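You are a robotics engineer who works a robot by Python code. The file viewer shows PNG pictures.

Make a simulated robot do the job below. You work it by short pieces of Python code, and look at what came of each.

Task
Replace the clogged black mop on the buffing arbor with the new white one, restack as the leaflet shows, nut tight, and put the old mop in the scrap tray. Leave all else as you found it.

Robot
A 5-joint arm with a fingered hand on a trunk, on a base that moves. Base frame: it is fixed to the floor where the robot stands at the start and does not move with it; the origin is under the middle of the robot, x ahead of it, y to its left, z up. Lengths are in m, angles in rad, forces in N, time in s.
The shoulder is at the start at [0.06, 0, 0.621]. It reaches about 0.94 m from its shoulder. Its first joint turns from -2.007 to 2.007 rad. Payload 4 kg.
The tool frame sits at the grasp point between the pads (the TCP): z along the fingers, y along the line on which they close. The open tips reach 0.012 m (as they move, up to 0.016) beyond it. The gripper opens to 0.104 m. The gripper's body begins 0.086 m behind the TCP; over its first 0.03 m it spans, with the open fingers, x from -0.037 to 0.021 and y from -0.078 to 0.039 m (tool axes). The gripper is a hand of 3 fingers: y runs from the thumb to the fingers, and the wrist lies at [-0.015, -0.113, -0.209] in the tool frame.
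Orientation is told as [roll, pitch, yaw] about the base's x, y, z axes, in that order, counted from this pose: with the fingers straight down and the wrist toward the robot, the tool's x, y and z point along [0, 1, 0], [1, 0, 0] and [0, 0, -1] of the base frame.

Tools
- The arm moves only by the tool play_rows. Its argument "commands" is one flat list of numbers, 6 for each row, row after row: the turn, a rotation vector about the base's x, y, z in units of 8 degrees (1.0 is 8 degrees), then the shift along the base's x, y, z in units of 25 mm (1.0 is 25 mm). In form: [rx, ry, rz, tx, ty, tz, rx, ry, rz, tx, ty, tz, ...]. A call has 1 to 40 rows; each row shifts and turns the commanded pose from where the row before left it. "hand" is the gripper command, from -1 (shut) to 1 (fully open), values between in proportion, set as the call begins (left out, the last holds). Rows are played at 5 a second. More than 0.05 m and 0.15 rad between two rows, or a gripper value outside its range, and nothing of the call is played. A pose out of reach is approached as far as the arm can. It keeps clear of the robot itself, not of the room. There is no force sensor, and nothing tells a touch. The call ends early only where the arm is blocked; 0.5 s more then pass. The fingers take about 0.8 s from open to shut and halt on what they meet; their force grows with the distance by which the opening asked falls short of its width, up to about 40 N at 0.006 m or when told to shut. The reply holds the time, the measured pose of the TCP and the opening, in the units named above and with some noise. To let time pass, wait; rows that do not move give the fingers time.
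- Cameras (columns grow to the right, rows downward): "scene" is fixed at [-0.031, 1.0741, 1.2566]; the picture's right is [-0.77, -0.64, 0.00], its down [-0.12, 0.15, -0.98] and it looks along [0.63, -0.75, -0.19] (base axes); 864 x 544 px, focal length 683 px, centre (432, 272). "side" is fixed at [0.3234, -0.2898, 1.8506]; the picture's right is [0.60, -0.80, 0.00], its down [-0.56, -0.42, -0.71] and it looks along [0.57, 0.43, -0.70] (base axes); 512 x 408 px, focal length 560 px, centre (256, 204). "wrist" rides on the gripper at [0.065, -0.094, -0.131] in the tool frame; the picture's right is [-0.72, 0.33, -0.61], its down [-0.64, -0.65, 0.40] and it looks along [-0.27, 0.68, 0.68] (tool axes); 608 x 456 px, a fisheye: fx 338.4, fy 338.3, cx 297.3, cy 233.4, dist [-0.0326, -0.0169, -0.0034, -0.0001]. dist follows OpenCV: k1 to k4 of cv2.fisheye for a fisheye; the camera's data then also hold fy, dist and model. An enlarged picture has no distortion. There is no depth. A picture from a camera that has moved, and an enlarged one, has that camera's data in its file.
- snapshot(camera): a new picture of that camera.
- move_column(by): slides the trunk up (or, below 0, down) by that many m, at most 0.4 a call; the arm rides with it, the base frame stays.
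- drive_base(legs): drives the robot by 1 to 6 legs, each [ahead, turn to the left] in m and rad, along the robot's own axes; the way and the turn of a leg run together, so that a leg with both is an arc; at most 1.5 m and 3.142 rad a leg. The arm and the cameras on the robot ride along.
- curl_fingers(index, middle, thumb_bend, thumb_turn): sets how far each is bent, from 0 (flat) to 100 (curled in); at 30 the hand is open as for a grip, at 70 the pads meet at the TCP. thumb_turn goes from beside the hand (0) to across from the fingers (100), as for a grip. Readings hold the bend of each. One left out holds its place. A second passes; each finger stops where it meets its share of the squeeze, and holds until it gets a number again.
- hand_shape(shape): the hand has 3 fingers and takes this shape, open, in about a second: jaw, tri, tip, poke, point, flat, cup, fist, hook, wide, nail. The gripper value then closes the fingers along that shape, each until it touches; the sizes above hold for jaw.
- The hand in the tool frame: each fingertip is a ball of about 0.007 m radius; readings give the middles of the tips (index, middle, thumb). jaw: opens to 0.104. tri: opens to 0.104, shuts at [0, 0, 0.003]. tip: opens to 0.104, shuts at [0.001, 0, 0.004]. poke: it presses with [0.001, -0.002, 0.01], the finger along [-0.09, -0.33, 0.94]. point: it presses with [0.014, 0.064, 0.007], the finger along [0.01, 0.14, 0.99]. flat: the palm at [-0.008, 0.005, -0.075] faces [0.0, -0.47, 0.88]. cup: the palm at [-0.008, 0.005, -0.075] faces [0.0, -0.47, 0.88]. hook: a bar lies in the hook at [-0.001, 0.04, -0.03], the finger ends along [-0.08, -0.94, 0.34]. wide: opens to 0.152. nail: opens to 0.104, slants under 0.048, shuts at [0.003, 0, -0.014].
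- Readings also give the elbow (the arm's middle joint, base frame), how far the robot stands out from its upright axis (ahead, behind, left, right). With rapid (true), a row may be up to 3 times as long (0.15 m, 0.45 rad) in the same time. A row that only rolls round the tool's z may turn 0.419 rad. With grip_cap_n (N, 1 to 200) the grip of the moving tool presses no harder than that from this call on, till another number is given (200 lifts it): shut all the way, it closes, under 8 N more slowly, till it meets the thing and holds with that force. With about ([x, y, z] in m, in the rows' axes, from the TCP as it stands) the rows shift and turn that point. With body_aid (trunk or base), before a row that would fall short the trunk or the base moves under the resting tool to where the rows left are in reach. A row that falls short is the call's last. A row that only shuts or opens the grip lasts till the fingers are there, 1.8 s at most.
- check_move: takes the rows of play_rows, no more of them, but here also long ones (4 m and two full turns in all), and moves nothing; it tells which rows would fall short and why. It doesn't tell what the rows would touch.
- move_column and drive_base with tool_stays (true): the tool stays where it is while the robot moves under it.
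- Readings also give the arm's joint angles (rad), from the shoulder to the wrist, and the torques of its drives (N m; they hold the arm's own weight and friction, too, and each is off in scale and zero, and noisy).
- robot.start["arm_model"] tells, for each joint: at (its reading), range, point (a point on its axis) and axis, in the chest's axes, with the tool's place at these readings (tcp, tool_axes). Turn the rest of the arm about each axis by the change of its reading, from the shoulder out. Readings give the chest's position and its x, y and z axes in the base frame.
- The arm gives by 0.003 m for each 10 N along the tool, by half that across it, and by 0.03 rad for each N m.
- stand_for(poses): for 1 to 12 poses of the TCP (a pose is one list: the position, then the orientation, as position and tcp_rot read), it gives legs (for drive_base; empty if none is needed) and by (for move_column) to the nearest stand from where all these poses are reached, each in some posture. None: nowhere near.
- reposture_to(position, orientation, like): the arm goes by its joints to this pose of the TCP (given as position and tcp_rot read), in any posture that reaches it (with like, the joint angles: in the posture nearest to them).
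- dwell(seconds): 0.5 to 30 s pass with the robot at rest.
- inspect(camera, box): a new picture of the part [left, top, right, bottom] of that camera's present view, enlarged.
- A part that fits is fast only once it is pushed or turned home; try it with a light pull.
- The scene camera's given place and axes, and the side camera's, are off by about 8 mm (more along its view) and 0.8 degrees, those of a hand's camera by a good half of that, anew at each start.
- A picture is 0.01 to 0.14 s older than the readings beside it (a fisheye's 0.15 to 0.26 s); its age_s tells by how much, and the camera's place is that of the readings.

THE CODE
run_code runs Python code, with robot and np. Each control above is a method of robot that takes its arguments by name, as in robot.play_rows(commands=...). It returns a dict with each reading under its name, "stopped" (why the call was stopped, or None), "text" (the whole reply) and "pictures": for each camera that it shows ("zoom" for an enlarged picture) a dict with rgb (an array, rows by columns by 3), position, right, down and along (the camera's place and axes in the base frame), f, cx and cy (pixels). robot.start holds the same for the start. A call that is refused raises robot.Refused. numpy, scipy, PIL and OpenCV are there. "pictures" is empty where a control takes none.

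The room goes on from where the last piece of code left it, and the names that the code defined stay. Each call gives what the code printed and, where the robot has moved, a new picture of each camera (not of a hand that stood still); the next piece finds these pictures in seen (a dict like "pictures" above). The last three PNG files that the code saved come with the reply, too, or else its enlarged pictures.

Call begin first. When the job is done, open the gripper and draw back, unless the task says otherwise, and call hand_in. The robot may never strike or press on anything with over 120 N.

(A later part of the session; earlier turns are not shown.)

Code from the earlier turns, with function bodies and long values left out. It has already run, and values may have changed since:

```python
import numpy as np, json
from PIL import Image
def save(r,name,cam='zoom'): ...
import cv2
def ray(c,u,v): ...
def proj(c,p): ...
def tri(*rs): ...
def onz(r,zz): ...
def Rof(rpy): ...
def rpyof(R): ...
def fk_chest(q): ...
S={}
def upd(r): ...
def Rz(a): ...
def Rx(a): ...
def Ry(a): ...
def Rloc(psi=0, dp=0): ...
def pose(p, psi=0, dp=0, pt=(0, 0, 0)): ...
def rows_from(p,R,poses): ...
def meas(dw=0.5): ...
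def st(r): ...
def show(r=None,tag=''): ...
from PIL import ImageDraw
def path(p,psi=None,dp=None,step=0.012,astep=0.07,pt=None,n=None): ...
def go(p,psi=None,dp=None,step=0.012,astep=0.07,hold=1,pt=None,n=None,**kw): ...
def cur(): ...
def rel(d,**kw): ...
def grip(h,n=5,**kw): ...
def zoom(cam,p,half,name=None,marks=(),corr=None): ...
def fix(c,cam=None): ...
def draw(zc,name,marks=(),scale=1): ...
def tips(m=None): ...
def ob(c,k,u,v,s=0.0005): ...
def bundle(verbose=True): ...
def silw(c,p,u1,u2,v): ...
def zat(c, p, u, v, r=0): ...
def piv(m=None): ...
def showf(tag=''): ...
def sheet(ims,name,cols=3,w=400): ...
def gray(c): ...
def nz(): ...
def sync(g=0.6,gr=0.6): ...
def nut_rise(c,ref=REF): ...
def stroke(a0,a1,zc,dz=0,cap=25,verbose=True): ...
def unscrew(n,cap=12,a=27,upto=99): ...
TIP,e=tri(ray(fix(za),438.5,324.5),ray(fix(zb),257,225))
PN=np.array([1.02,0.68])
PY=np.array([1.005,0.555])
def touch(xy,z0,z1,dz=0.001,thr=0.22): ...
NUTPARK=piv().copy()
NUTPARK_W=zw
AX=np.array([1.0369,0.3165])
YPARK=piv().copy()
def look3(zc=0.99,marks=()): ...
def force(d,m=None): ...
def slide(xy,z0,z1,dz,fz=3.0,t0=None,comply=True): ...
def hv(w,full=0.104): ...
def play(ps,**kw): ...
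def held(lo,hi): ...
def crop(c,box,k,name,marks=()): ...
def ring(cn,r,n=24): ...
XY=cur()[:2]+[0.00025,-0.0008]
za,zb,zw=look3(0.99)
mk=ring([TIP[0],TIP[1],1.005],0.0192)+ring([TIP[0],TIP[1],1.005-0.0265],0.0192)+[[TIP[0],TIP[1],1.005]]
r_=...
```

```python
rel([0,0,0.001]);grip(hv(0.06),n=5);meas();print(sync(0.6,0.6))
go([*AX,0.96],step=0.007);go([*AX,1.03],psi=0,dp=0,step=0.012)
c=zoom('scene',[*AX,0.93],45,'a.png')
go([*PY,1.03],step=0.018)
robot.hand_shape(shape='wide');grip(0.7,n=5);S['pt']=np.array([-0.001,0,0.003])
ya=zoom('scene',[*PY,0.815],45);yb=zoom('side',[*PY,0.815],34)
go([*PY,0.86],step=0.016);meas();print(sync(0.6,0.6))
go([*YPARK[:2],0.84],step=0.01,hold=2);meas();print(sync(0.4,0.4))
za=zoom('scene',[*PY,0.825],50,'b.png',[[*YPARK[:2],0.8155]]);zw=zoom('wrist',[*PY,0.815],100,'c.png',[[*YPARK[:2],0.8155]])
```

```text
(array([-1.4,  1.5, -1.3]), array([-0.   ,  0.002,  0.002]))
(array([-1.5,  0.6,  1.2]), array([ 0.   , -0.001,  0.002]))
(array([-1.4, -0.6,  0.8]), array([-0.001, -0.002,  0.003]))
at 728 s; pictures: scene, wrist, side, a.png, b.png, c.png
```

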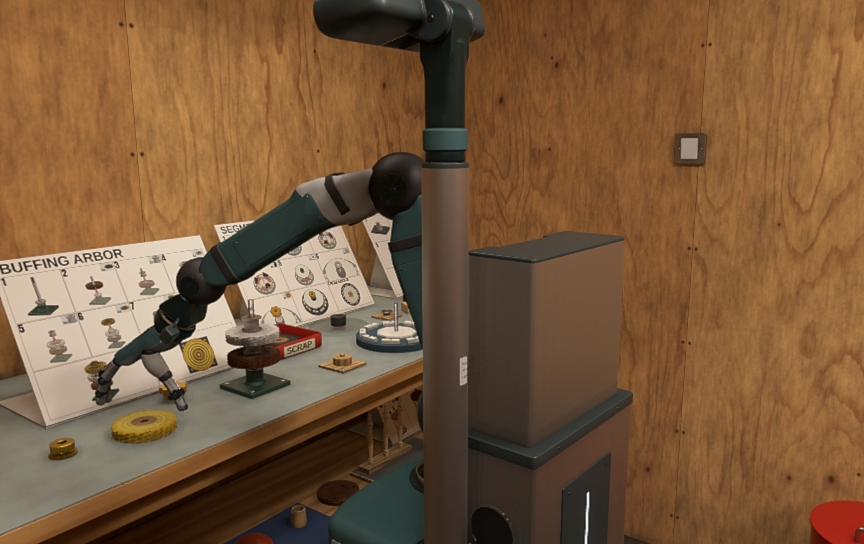

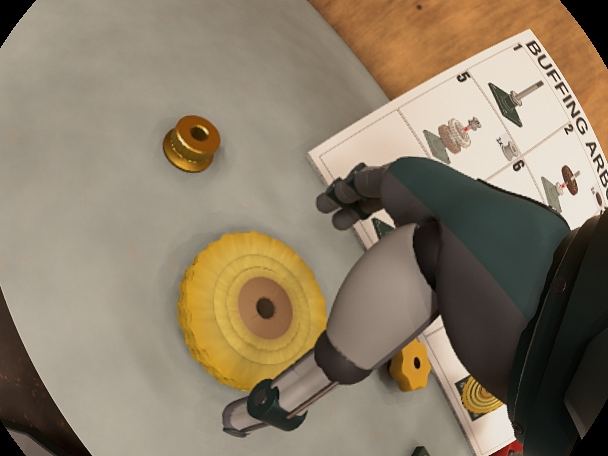

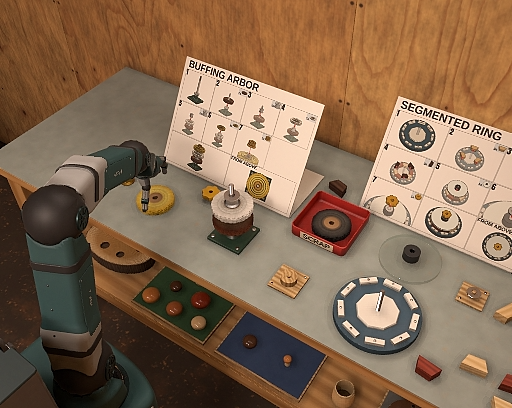

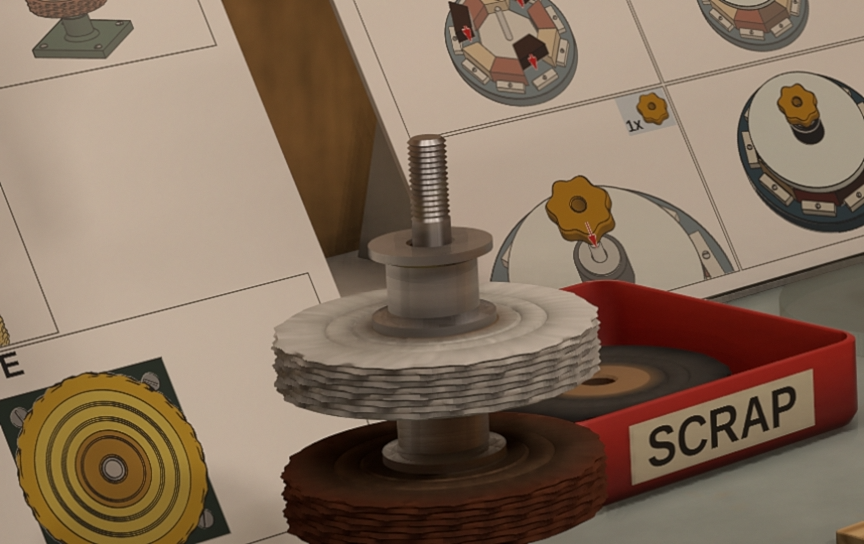

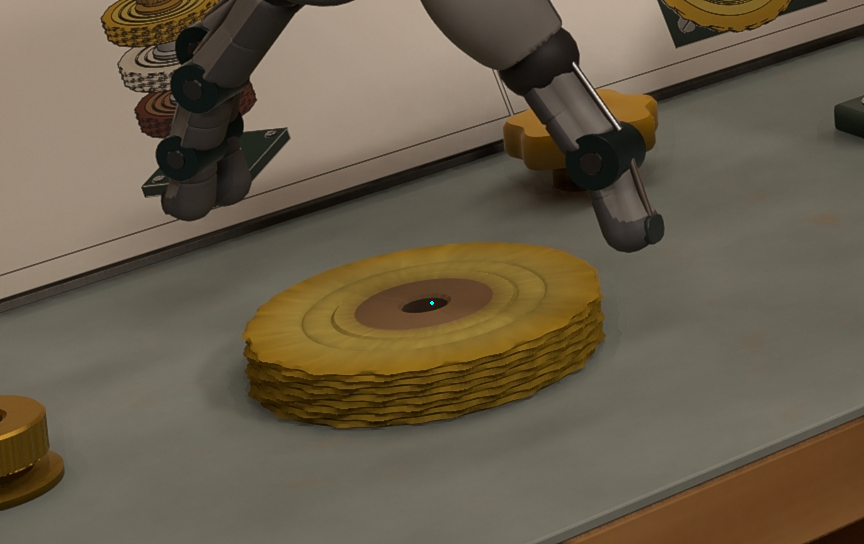

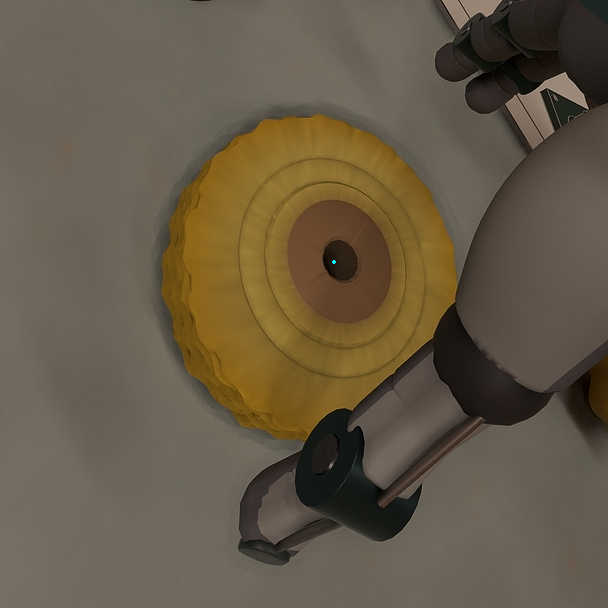

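```python
YX=YPARK[:2]+[0.0005,0.0003]
go([*YX,0.818],step=0.006,hold=2);meas();print(sync(0.5,0.5));go([*YX,0.8108],step=0.004,hold=2);showf('open')
for w_ in [0.112,0.103,0.097]:
    grip(hv(w_,0.152),n=4,grip_cap_n=12);showf(w_)
grip(hv(0.087,0.152),n=6,grip_cap_n=12);showf('grip');held(0.088,0.1)
rel([0,0,0.012],step=0.003,hold=3);showf('lift');held(0.088,0.1)
zoom('scene',[*PY,0.825],50,'a.png');
```

```text
(array([ 1.2, -1.2, -1. ]), array([-0.001, -0.002,  0.003]))
open piv err [ 0.7 -0.6 -0.7] rerr [-0.001 -0.002  0.003] w 0.1288 tips [[6.6, 71.0, -4.4], [-11.7, 71.6, -3.3], [-0.2, -71.7, -4.3]] tq [ -0.47 -10.94  -6.65  -0.76   0.1 ]
0.112 piv err [ 0.7 -0.5 -0.8] rerr [-0.001 -0.002  0.003] w 0.1097 tips [[6.5, 62.9, 1.3], [-10.9, 63.6, 2.1], [0.2, -64.6, -0.5]] tq [ -0.1  -11.61  -6.82  -0.71   0.06]
0.103 piv err [ 0.7 -0.5 -0.9] rerr [-0.001 -0.002  0.003] w 0.0982 tips [[5.3, 58.7, 3.1], [-11.5, 59.1, 3.6], [0.3, -58.4, 2.0]] tq [ -0.05 -11.75  -6.69  -0.71   0.04]
0.097 piv err [ 0.8 -0.1  0.9] rerr [ 0.002 -0.004  0.003] w 0.1013 tips [[6.0, 54.1, 4.1], [-11.0, 55.0, 3.8], [0.0, -60.3, 1.7]] tq [ -0.08 -10.5   -4.95  -0.05   0.05]
grip piv err [ 0.5 -0.3  1.4] rerr [ 0.002 -0.006  0.001] w 0.0988 tips [[6.0, 54.1, 4.1], [-10.7, 51.6, 3.5], [0.2, -57.5, 1.7]] tq [ 0.13 -9.55 -5.11 -0.1  -0.04]
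lift piv err [ 0.4  0.3 -0.2] rerr [-0.002 -0.003  0.001] w 0.0962 tips [[6.0, 54.1, 4.1], [-10.7, 51.6, 3.5], [0.2, -57.5, 1.7]] tq [  0.   -11.57  -7.16  -0.75   0.05]
at 738 s; pictures: scene, wrist, side, a.png
```

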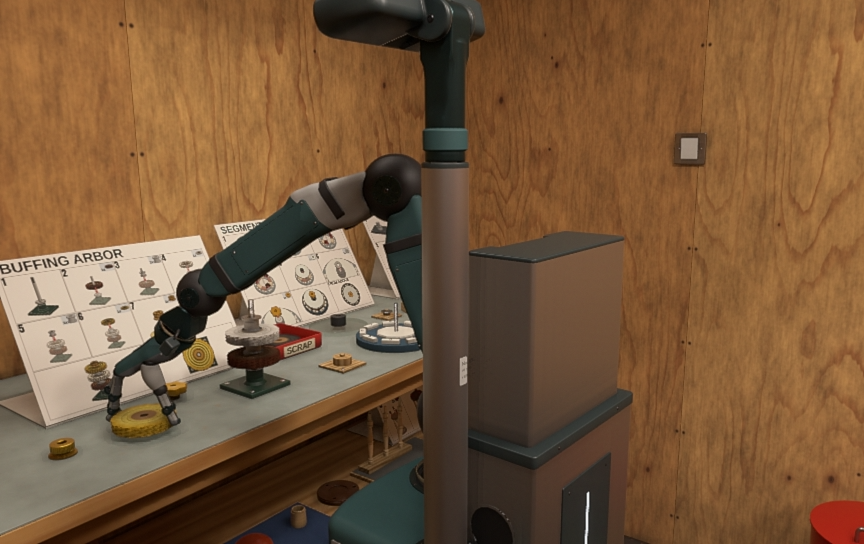

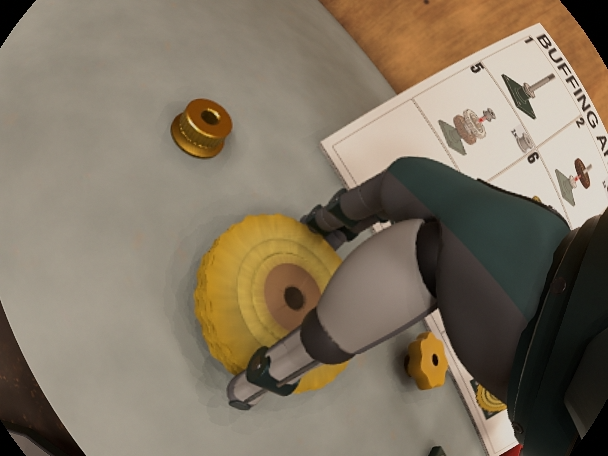

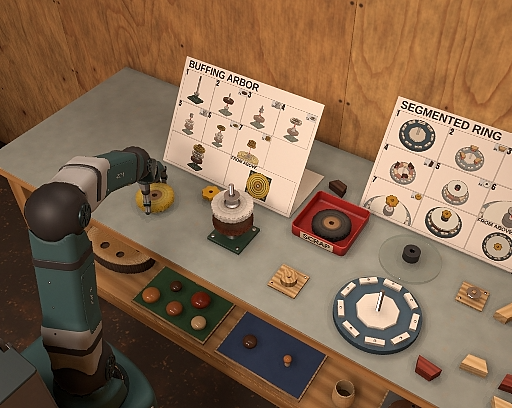

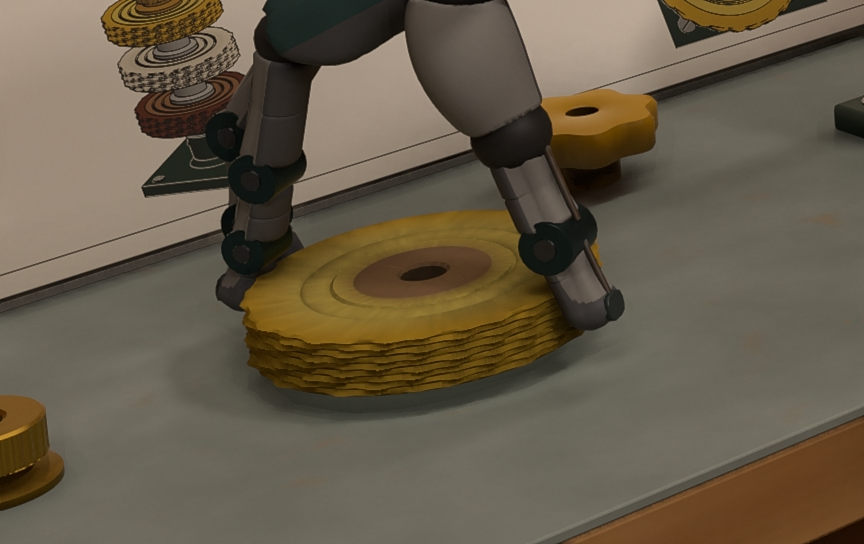

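```python
go([*YX,0.8125],step=0.003,hold=2);showf('down')
grip(0.62,n=6);showf('open')
rel([-0.001,-0.0005,0.0]);meas();showf()
grip(-1,n=9,grip_cap_n=13);showf('grip');held(0.088,0.1)
a1=zoom('scene',[*PY,0.825],50)
rel([0,0,0.012],step=0.003,hold=3);showf('lift');held(0.088,0.1)
a2=zoom('scene',[*PY,0.825],50);sheet([a1,a2],'a.png',cols=1,w=864)
```

```text
down piv err [ 0.9  0.2 -1.1] rerr [ 0.    -0.002  0.001] w 0.0962 tips [[5.8, 54.6, 3.5], [-10.9, 53.9, 4.3], [-0.7, -56.4, 2.1]] tq [ -0.26 -11.81  -7.    -0.72   0.06]
open piv err [ 0.9  0.1 -0.9] rerr [ 0.    -0.002  0.001] w 0.1241 tips [[6.1, 67.9, -3.1], [-11.4, 69.1, -2.2], [0.1, -68.8, -5.0]] tq [ -0.09 -11.6   -6.88  -0.72   0.03]
 piv err [ 1.2  0.5 -0.4] rerr [ 0.    -0.002  0.001] w 0.1241 tips [[6.1, 67.9, -3.1], [-11.4, 69.1, -2.2], [0.1, -68.8, -5.0]] tq [ -0.14 -11.5   -7.06  -0.69   0.05]
grip piv err [1.3 0.4 0. ] rerr [-0.003  0.001  0.002] w 0.095 tips [[6.0, 49.6, 4.6], [-10.4, 51.0, 3.6], [0.2, -58.3, 2.3]] tq [  0.09 -10.87  -6.18  -0.53   0.01]
lift piv err [ 0.8  0.6 -0.8] rerr [ 0.002 -0.001  0.003] w 0.0915 tips [[6.0, 49.6, 4.6], [-10.4, 51.0, 3.6], [0.2, -58.3, 2.3]] tq [ -0.1  -11.44  -7.16  -0.74   0.05]
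at 747 s; pictures: scene, wrist, side, a.png
```

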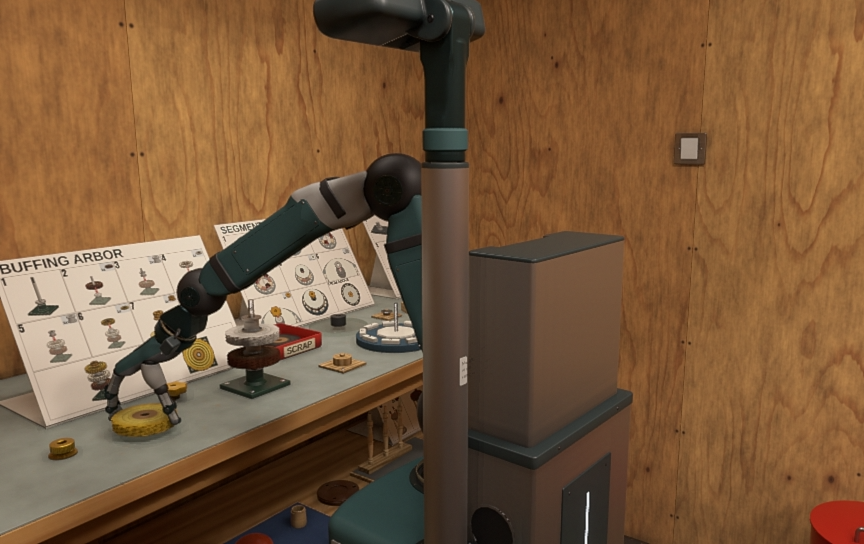

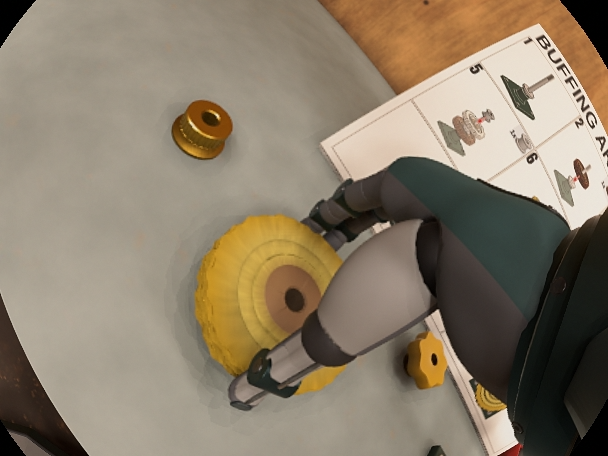

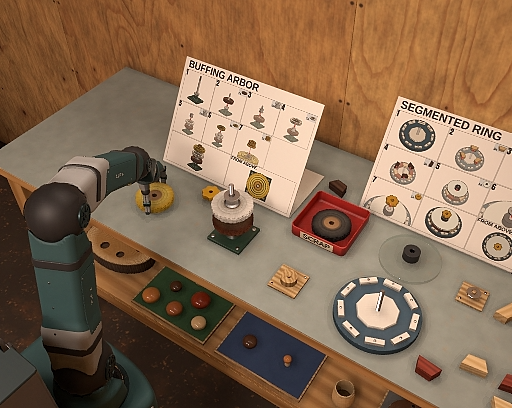

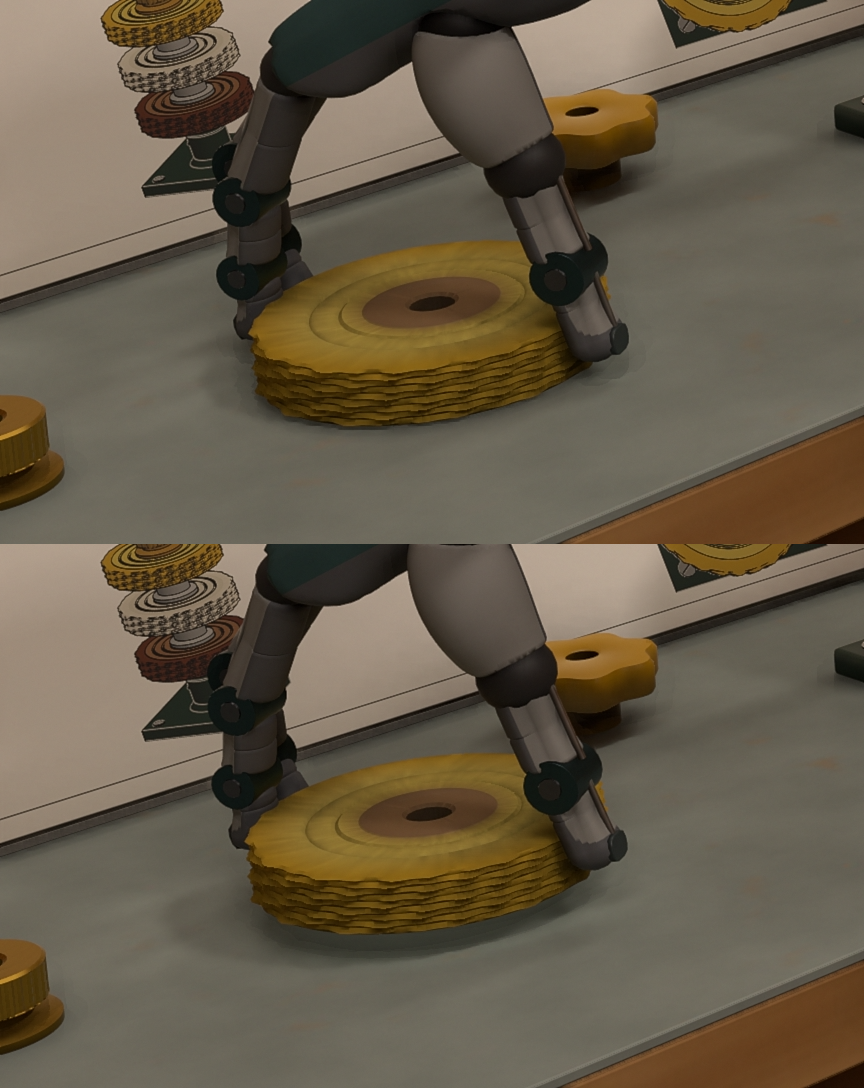

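```python
def wsnap(): return cv2.cvtColor(robot.snapshot(camera='wrist')['pictures']['wrist']['rgb'],cv2.COLOR_RGB2GRAY).astype(np.float32)
def wshift(a,b,box=(275,280,315,320)):
    x0,y0,x1,y1=box;res=cv2.matchTemplate(b[y0-10:y1+10,x0-10:x1+10],a[y0:y1,x0:x1],cv2.TM_CCOEFF_NORMED);j,i=np.unravel_index(res.argmax(),res.shape);return i-10,j-10,round(float(res.max()),2)
w0=wsnap();meas(4);sh_=wshift(w0,wsnap());print(sh_)
assert abs(sh_[0])<=1 and abs(sh_[1])<=1
go([*YX,1.012],step=0.012);held(0.088,0.1);print(wshift(w0,wsnap()))
go([AX[0]+0.003,AX[1],1.012],step=0.012);meas();print(sync(0.6,0.6));held(0.088,0.1);print(wshift(w0,wsnap()))
go([AX[0]+0.003,AX[1],0.992],step=0.006,hold=2);meas();showf()
za,zb,zw=look3(marks=[[TIP[0],TIP[1],0.9965]])
```

```text
(np.int64(-1), np.int64(0), 0.99)
(np.int64(-1), np.int64(1), 0.99)
(array([ 0.3, -1.7, -0.8]), array([ 0.002,  0.002, -0.001]))
(np.int64(-1), np.int64(1), 0.96)
 piv err [ 2.2 -0.3 -0.4] rerr [0.002 0.002 0.001] w 0.0925 tips [[6.0, 49.6, 4.6], [-11.3, 49.9, 4.0], [-0.4, -59.4, 2.0]] tq [-0.15 -8.84 -7.9  -0.74  0.05]
at 762 s; pictures: scene, wrist, side, a.png, b.png, c.png
```

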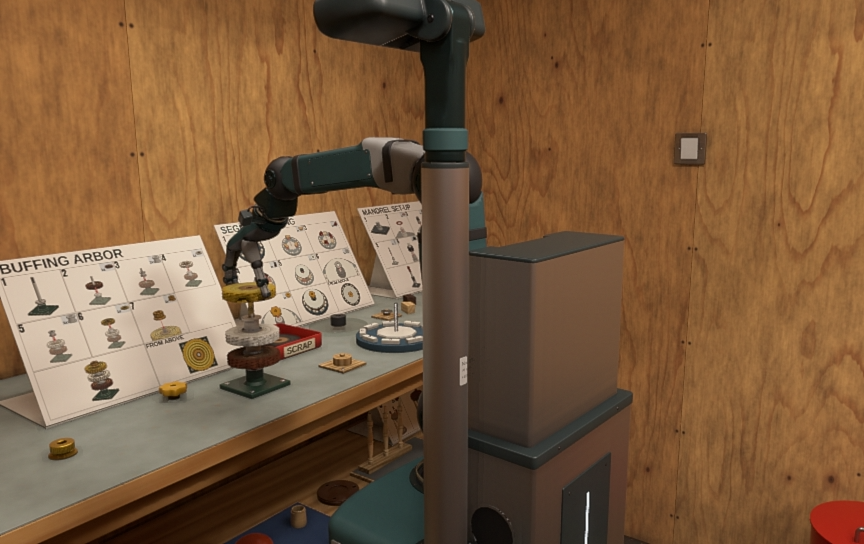

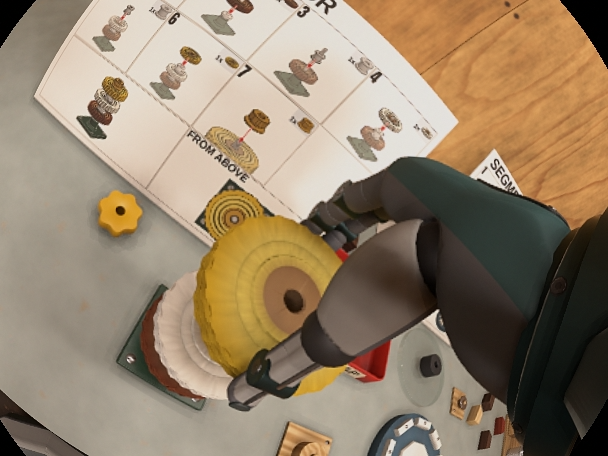

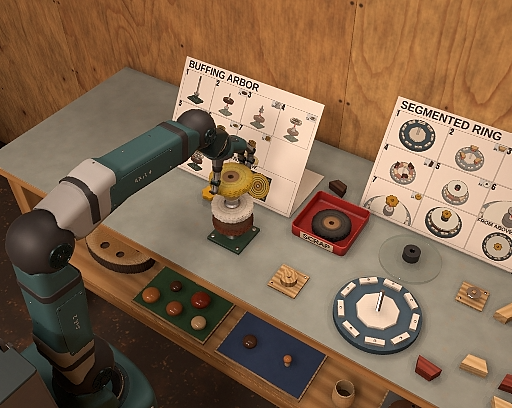

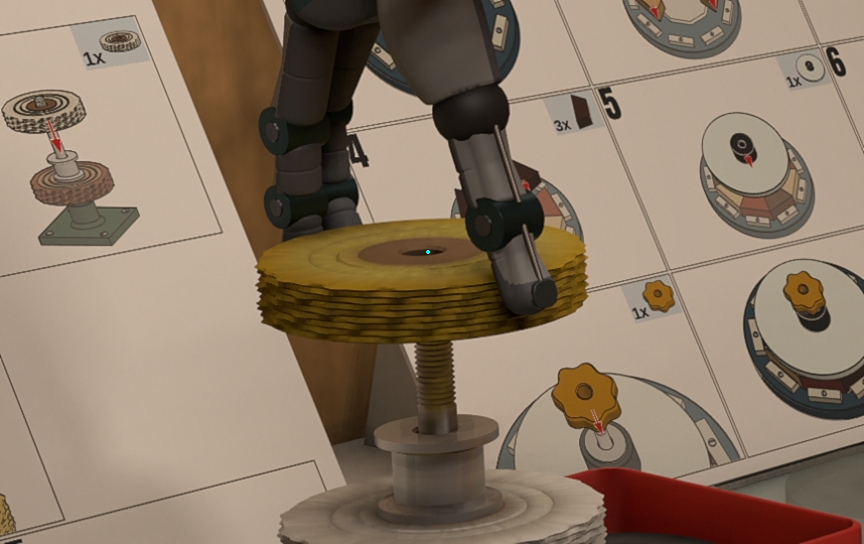

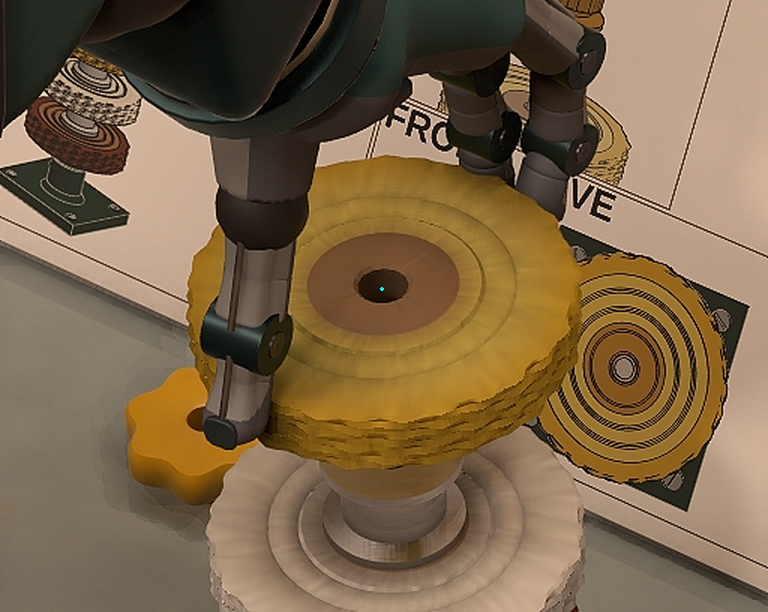

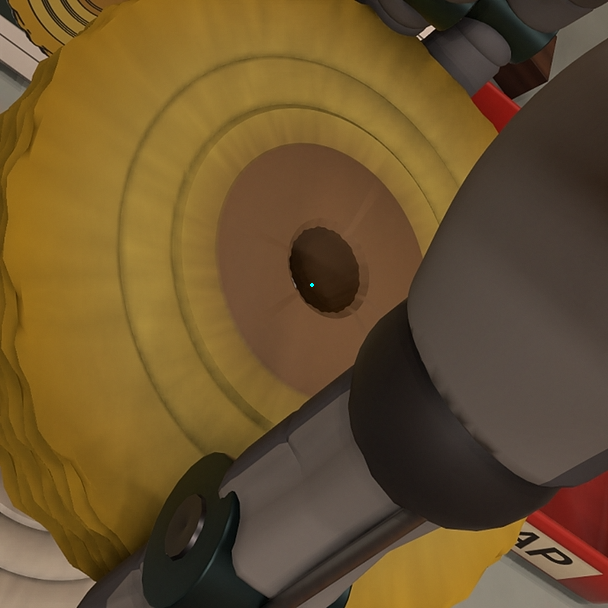

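```python
ht,e=tri(ray(fix(za),422,251),ray(fix(zb),383.5/1.5,284/1.5));print(ht,e,ht-TIP,ht-piv())
XY=cur()[:2]-(ht-TIP)[:2]+[0.0001,0.0002];print(XY)
r_=slide(XY,0.989,0.973,0.002,fz=2.5)
if r_ is None: r_=slide(S['xy'],0.973,0.958,0.003,fz=3,t0=S['t0'])
if r_ is None: r_=slide(S['xy'],0.957,0.947,0.001,fz=2.5,t0=S['t0'])
zoom('scene',[*AX,0.95],45,'a.png');showf()
```

```text
[1.0385 0.3174 0.9967] [0.0001, 0.0001] [0.0018 0.0009 0.0234] [-0.0035  0.0012  0.0051]
[1.0382 0.3158]
z 0.987 [ 1.1  1.2 -0.9] F [-0.2 -0.3  0.2] [1.0382 0.3158]
z 0.985 [ 0.   0.1 -0.9] F [ 0.4 -0.2 -0. ] [1.0382 0.3158]
z 0.983 [ 0.8  1.7 -0.3] F [ 1.1 -0.6 -0.2] [1.0382 0.3158]
z 0.981 [ 0.6 -0.7 -1. ] F [ 0.4 -0.4  0. ] [1.0384 0.3158]
z 0.979 [0.6 0.1 0.2] F [-0.1 -0.7  0.1] [1.0384 0.3158]
z 0.977 [ 1.3  1.  -0.6] F [-0.2 -0.3  0.3] [1.0384 0.3158]
z 0.975 [ 1.1  0.7 -1. ] F [-0.2 -0.3  0.3] [1.0384 0.3158]
z 0.973 [ 1.8  0.5 -0.5] F [ 0.3 -0.1 -0.2] [1.0384 0.3158]
z 0.97 [1.4 1.  1.1] F [-0.2 -0.3  0.2] [1.0384 0.3158]
z 0.967 [ 0.8  1.  -1.7] F [-0.4 -0.   0.8] [1.0384 0.3158]
z 0.964 [ 1.1  0.6 -0. ] F [-0.1 -0.2  0.5] [1.0384 0.3158]
z 0.961 [1.8 1.4 0.8] F [ 1.  -0.6  0. ] [1.0384 0.3158]
z 0.958 [ 1.3  1.6 -0. ] F [-0.2 -0.2  0.3] [1.0384 0.3158]
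z 0.956 [ 0.7  1.  -1.1] F [-0.5 -0.4  0.3] [1.0384 0.3158]
z 0.955 [ 0.7  1.  -0.1] F [ 0.3 -0.2 -0.2] [1.0384 0.3158]
z 0.954 [ 0.6  0.9 -0.9] F [ 0.3 -0.4 -0.2] [1.0384 0.3158]
z 0.953 [ 0.6  0.9 -0.1] F [-0.5 -0.4  0.6] [1.0384 0.3158]
z 0.952 [0.6 0.7 0.3] F [0.9 0.8 2.3] [1.0384 0.3158]
z 0.951 [1.6 1.1 1.2] F [ 0.  -0.6  4.4] [1.0384 0.3158]
contact
 piv err [1.6 1.1 1.2] rerr [0.002 0.002 0.002] w 0.0955 tips [[7.1, 48.7, 3.7], [-11.3, 49.9, 4.0], [-0.4, -59.4, 2.0]] tq [-0.29 -6.4  -6.01 -0.26  0.  ]
at 778 s; pictures: scene, wrist, side, a.png
```

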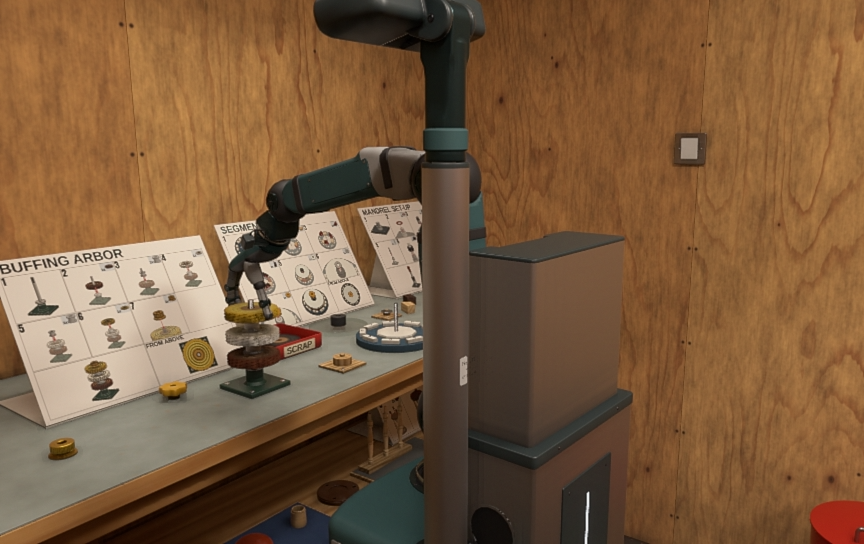

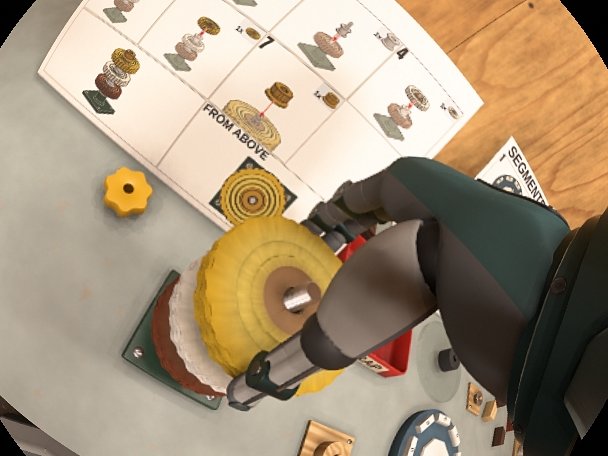

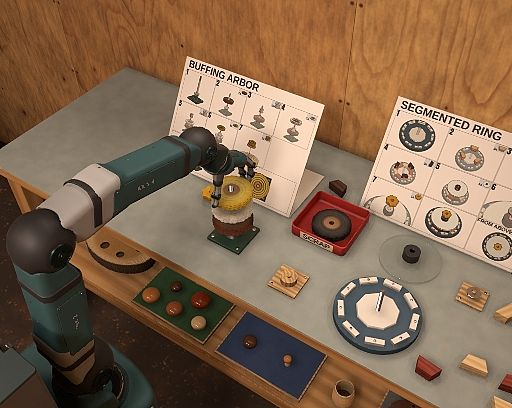

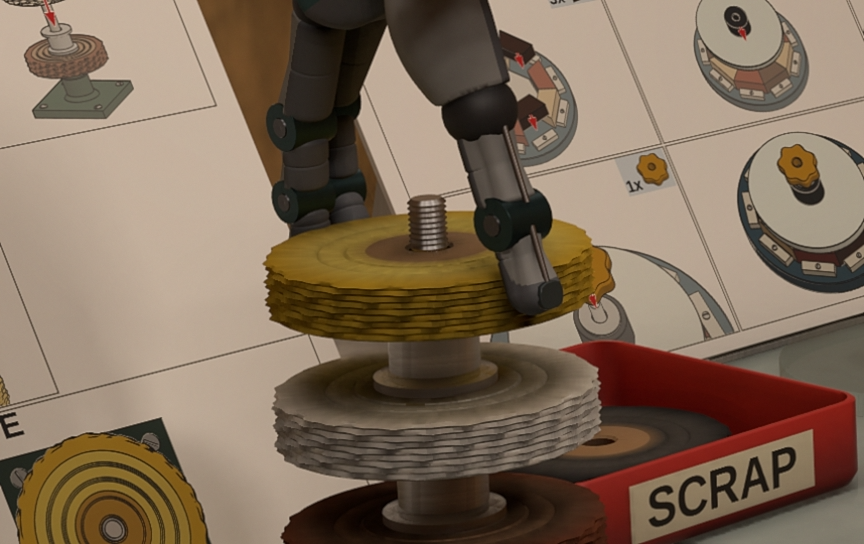

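```python
rel([0,0,0.001]);grip(0.7,n=5);meas();print(sync(0.6,0.6));go([*AX,0.98],step=0.008);go([*AX,1.03],step=0.014)
c=zoom('scene',[*AX,0.975],45,'a.png')
go([*PN,1.02],step=0.02)
robot.hand_shape(shape='tri');grip(hv(0.054),n=4);S['pt']=np.array([0,0,0.0035])
go([*PN,0.85],step=0.016);meas();print(sync(0.6,0.6))
go([*NUTPARK[:2],0.83],step=0.008,hold=2);meas();print(sync(0.5,0.5))
go([*NUTPARK[:2],0.8148],step=0.005,hold=2);meas();showf()
za=zoom('scene',[*PN,0.825],50,'b.png');zw=zoom('wrist',[*PN,0.82],70);sheet([NUTPARK_W,zw],'c.png',cols=2,w=608)
```

```text
(array([ 1.7,  1.1, -0.3]), array([0.002, 0.002, 0.002]))
(array([ 1.7, -1.5,  1.4]), array([ 0.001, -0.003, -0.   ]))
(array([ 0.9, -0.3, -0.7]), array([ 0.002, -0.004,  0.001]))
 piv err [-0.2 -0.7  0.8] rerr [-0.003  0.004 -0.002] w 0.0538 tips [[9.5, 34.0, 4.7], [-8.6, 33.5, 3.5], [0.2, -34.3, 3.1]] tq [ -0.07 -15.26  -7.15  -0.67   0.05]
at 797 s; pictures: scene, wrist, side, a.png, b.png, c.png
```

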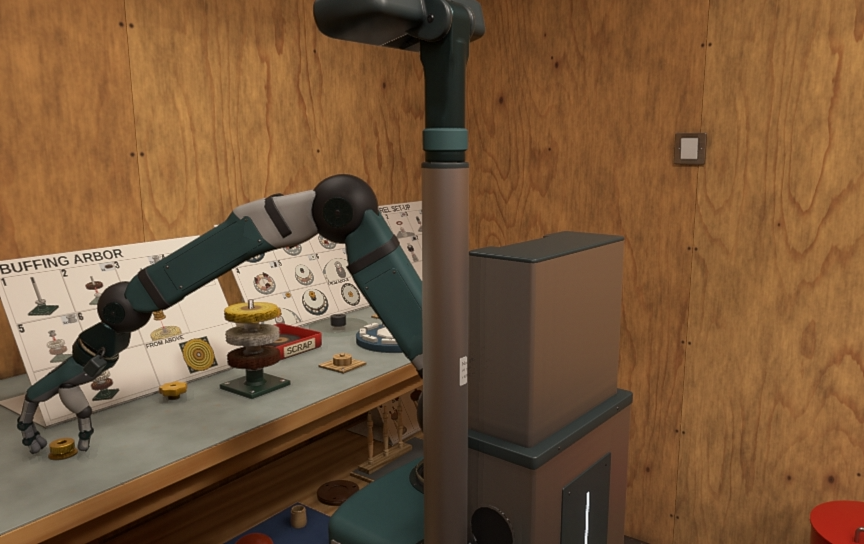

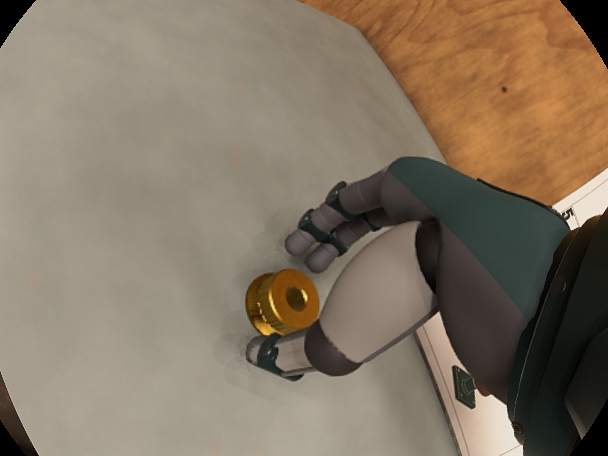

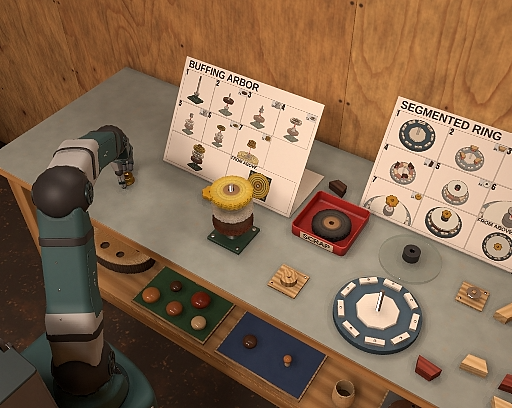

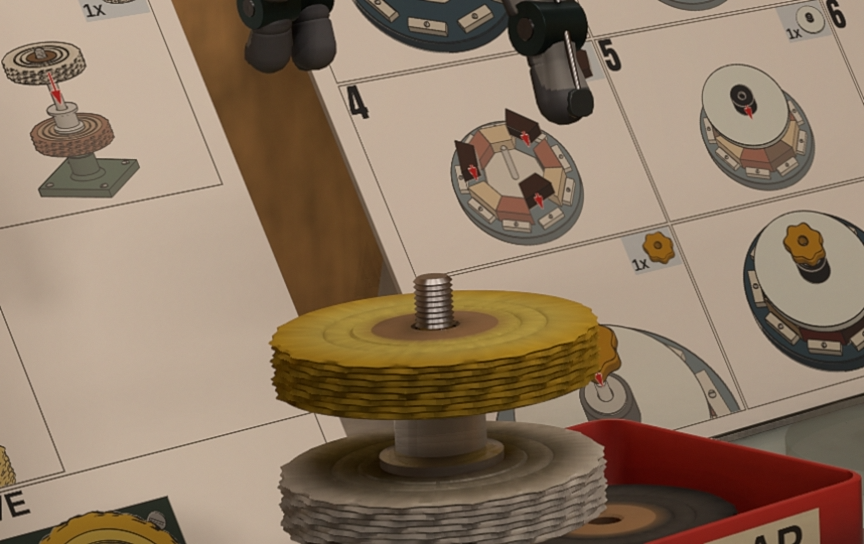

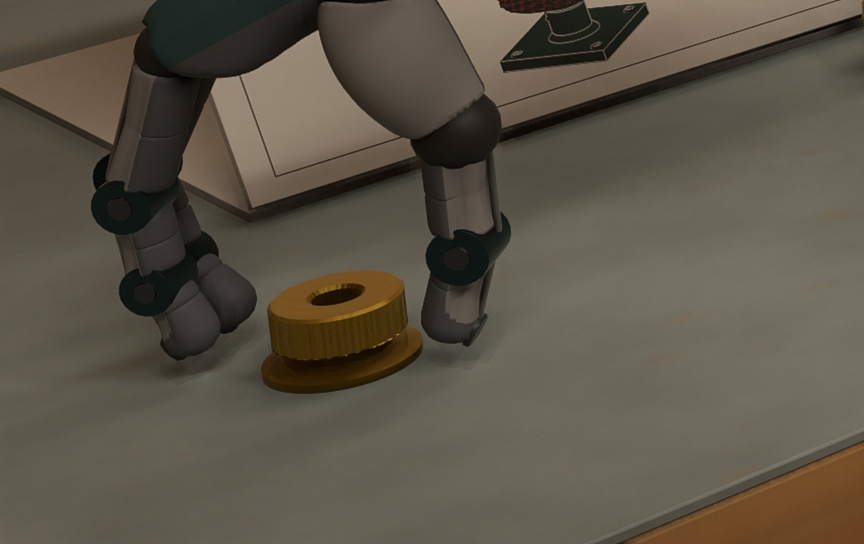

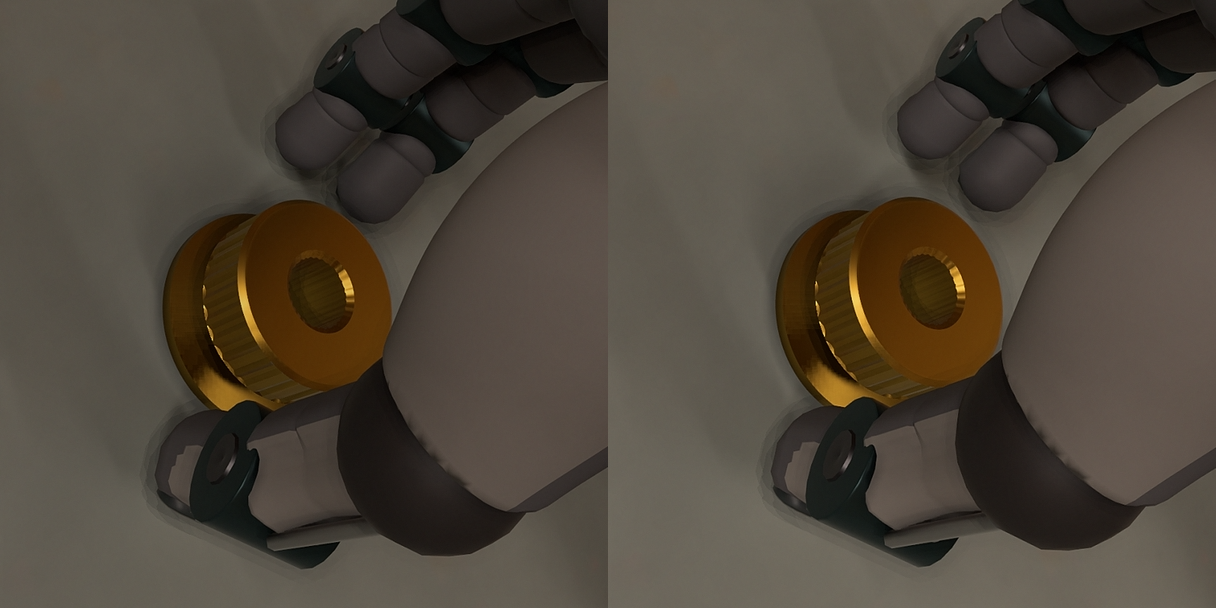

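```python
rel([0.0003,0.0002,-0.001]);zs=[]
for w_ in [0.043,0.038,0.034,0.0305,0.027]:
    grip(hv(w_),n=5,grip_cap_n=8);showf(w_);zs.append(zoom('wrist',piv(),60));held(0.022,0.05)
rel([0,0,0.008],step=0.002,hold=3);showf('lift');held(0.022,0.035);zs.append(zoom('wrist',piv(),60))
sheet(zs,'a.png');za=zoom('scene',[*PN,0.825],50,'b.png')
```

```text
0.043 piv err [-1.2  0.1  0.3] rerr [-0.003  0.004 -0.002] w 0.0435 tips [[9.7, 29.5, 3.7], [-8.5, 27.6, 4.2], [-0.6, -29.6, 3.7]] tq [  0.01 -15.05  -7.08  -0.67   0.05]
0.038 piv err [-1.2 -0.   0.3] rerr [-0.003  0.004 -0.002] w 0.0376 tips [[8.8, 25.3, 3.9], [-9.6, 25.6, 3.8], [0.5, -27.1, 3.5]] tq [ -0.25 -15.02  -7.13  -0.68   0.05]
0.034 piv err [-1.2  0.1  0.4] rerr [-0.003  0.004 -0.002] w 0.035 tips [[9.9, 23.9, 4.4], [-9.8, 23.3, 3.9], [0.7, -24.8, 2.6]] tq [  0.   -14.99  -7.14  -0.68   0.04]
0.0305 piv err [-1.1  0.1  0.3] rerr [-0.003  0.004 -0.002] w 0.0313 tips [[8.9, 21.3, 4.1], [-9.0, 22.5, 3.7], [0.1, -23.1, 3.2]] tq [ -0.1  -15.03  -6.82  -0.6    0.06]
0.027 piv err [-1.2  0.1  0.5] rerr [-0.003  0.004 -0.002] w 0.0281 tips [[8.5, 19.7, 3.6], [-9.0, 22.5, 3.7], [0.3, -22.4, 3.2]] tq [  0.06 -14.76  -6.97  -0.63   0.06]
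lift piv err [-1.8  0.7 -1.4] rerr [-0.001  0.005 -0.002] w 0.028 tips [[8.5, 19.7, 3.6], [-9.0, 22.5, 3.7], [-0.2, -22.8, 2.7]] tq [ -0.09 -15.6   -7.7   -0.82   0.07]
at 806 s; pictures: scene, wrist, side, a.png, b.png
```

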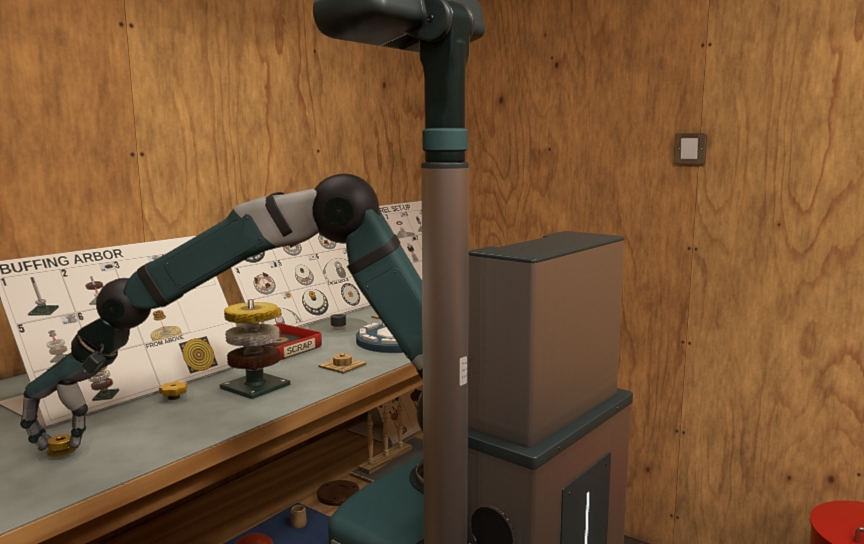

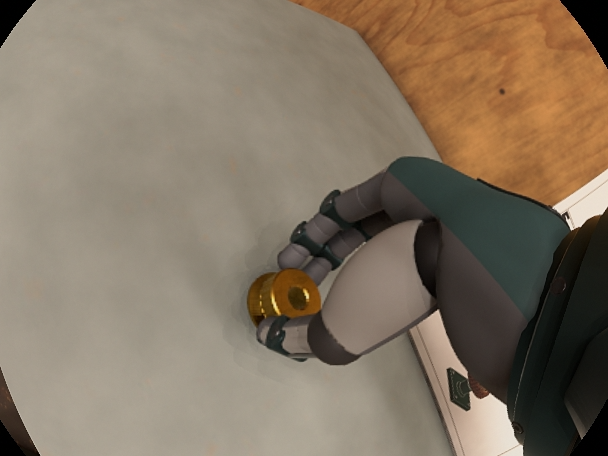

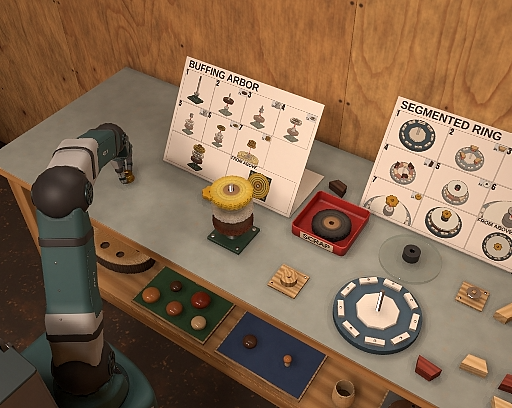

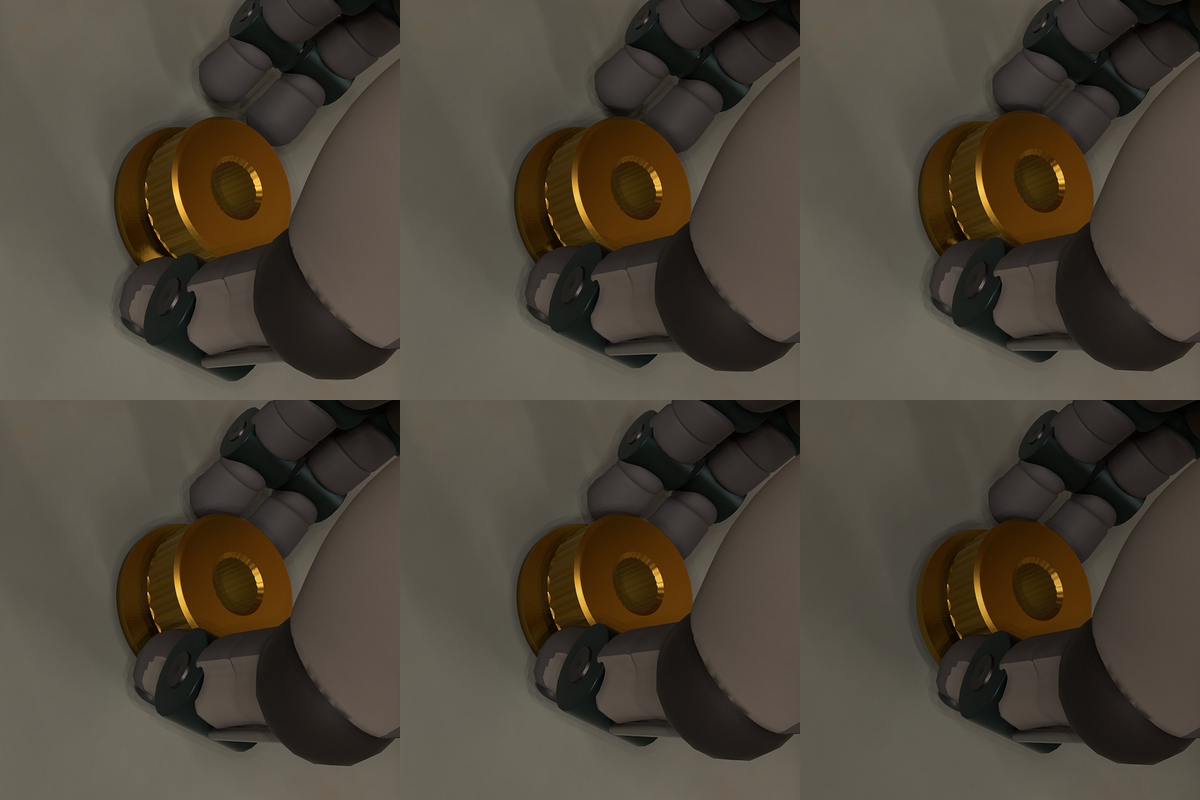

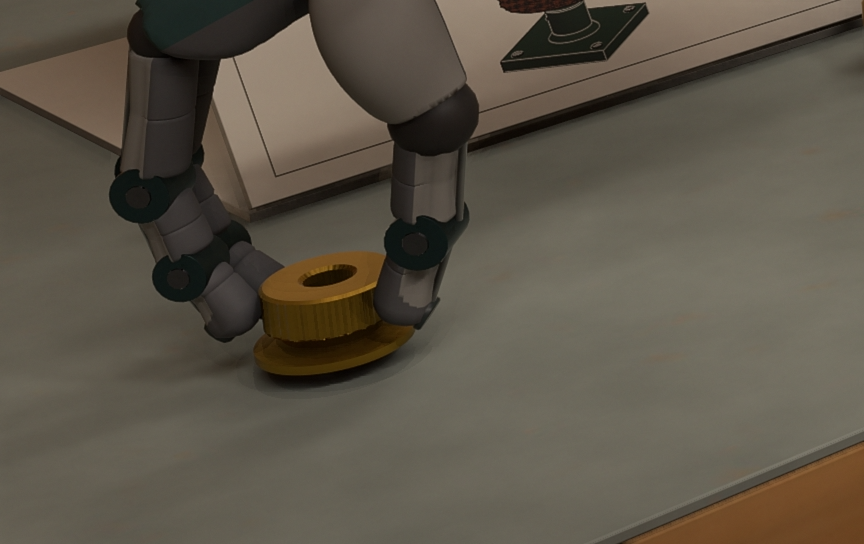

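```python
w0=wsnap();meas(2);print(wshift(w0,wsnap(),(280,278,312,312)))
go([*NUTPARK[:2],1.015],step=0.012);held(0.022,0.035)
go([*AX,1.015],step=0.013);meas();print(sync(0.6,0.6));held(0.022,0.035);print(wshift(w0,wsnap(),(280,278,312,312)))
go([*AX,0.994],step=0.005,hold=2);meas();showf()
def nutmarks(zt): return ring([TIP[0],TIP[1],zt-0.001],0.017)+ring([TIP[0],TIP[1],zt-0.0212],0.0201)+[[TIP[0],TIP[1],zt]]
za,zb,zw=look3(0.99);zt=piv()[2]+0.007
crop(za,(330,200,530,370),4,'a.png',nutmarks(zt));crop(zb,(185,130,335,290),5,'b.png',nutmarks(zt))
```

```text
(np.int64(0), np.int64(0), 0.96)
(array([ 1.6,  0.2, -1.1]), array([ 0.004, -0.001, -0.004]))
(np.int64(-2), np.int64(-1), 0.81)
 piv err [-0.2 -1.4 -0.6] rerr [ 0.003 -0.001 -0.004] w 0.0256 tips [[7.8, 18.5, 3.9], [-9.2, 21.1, 4.4], [0.1, -23.2, 3.8]] tq [-0.22 -9.08 -8.3  -0.83  0.07]
at 822 s; pictures: scene, wrist, side, c.png, a.png, b.png
```

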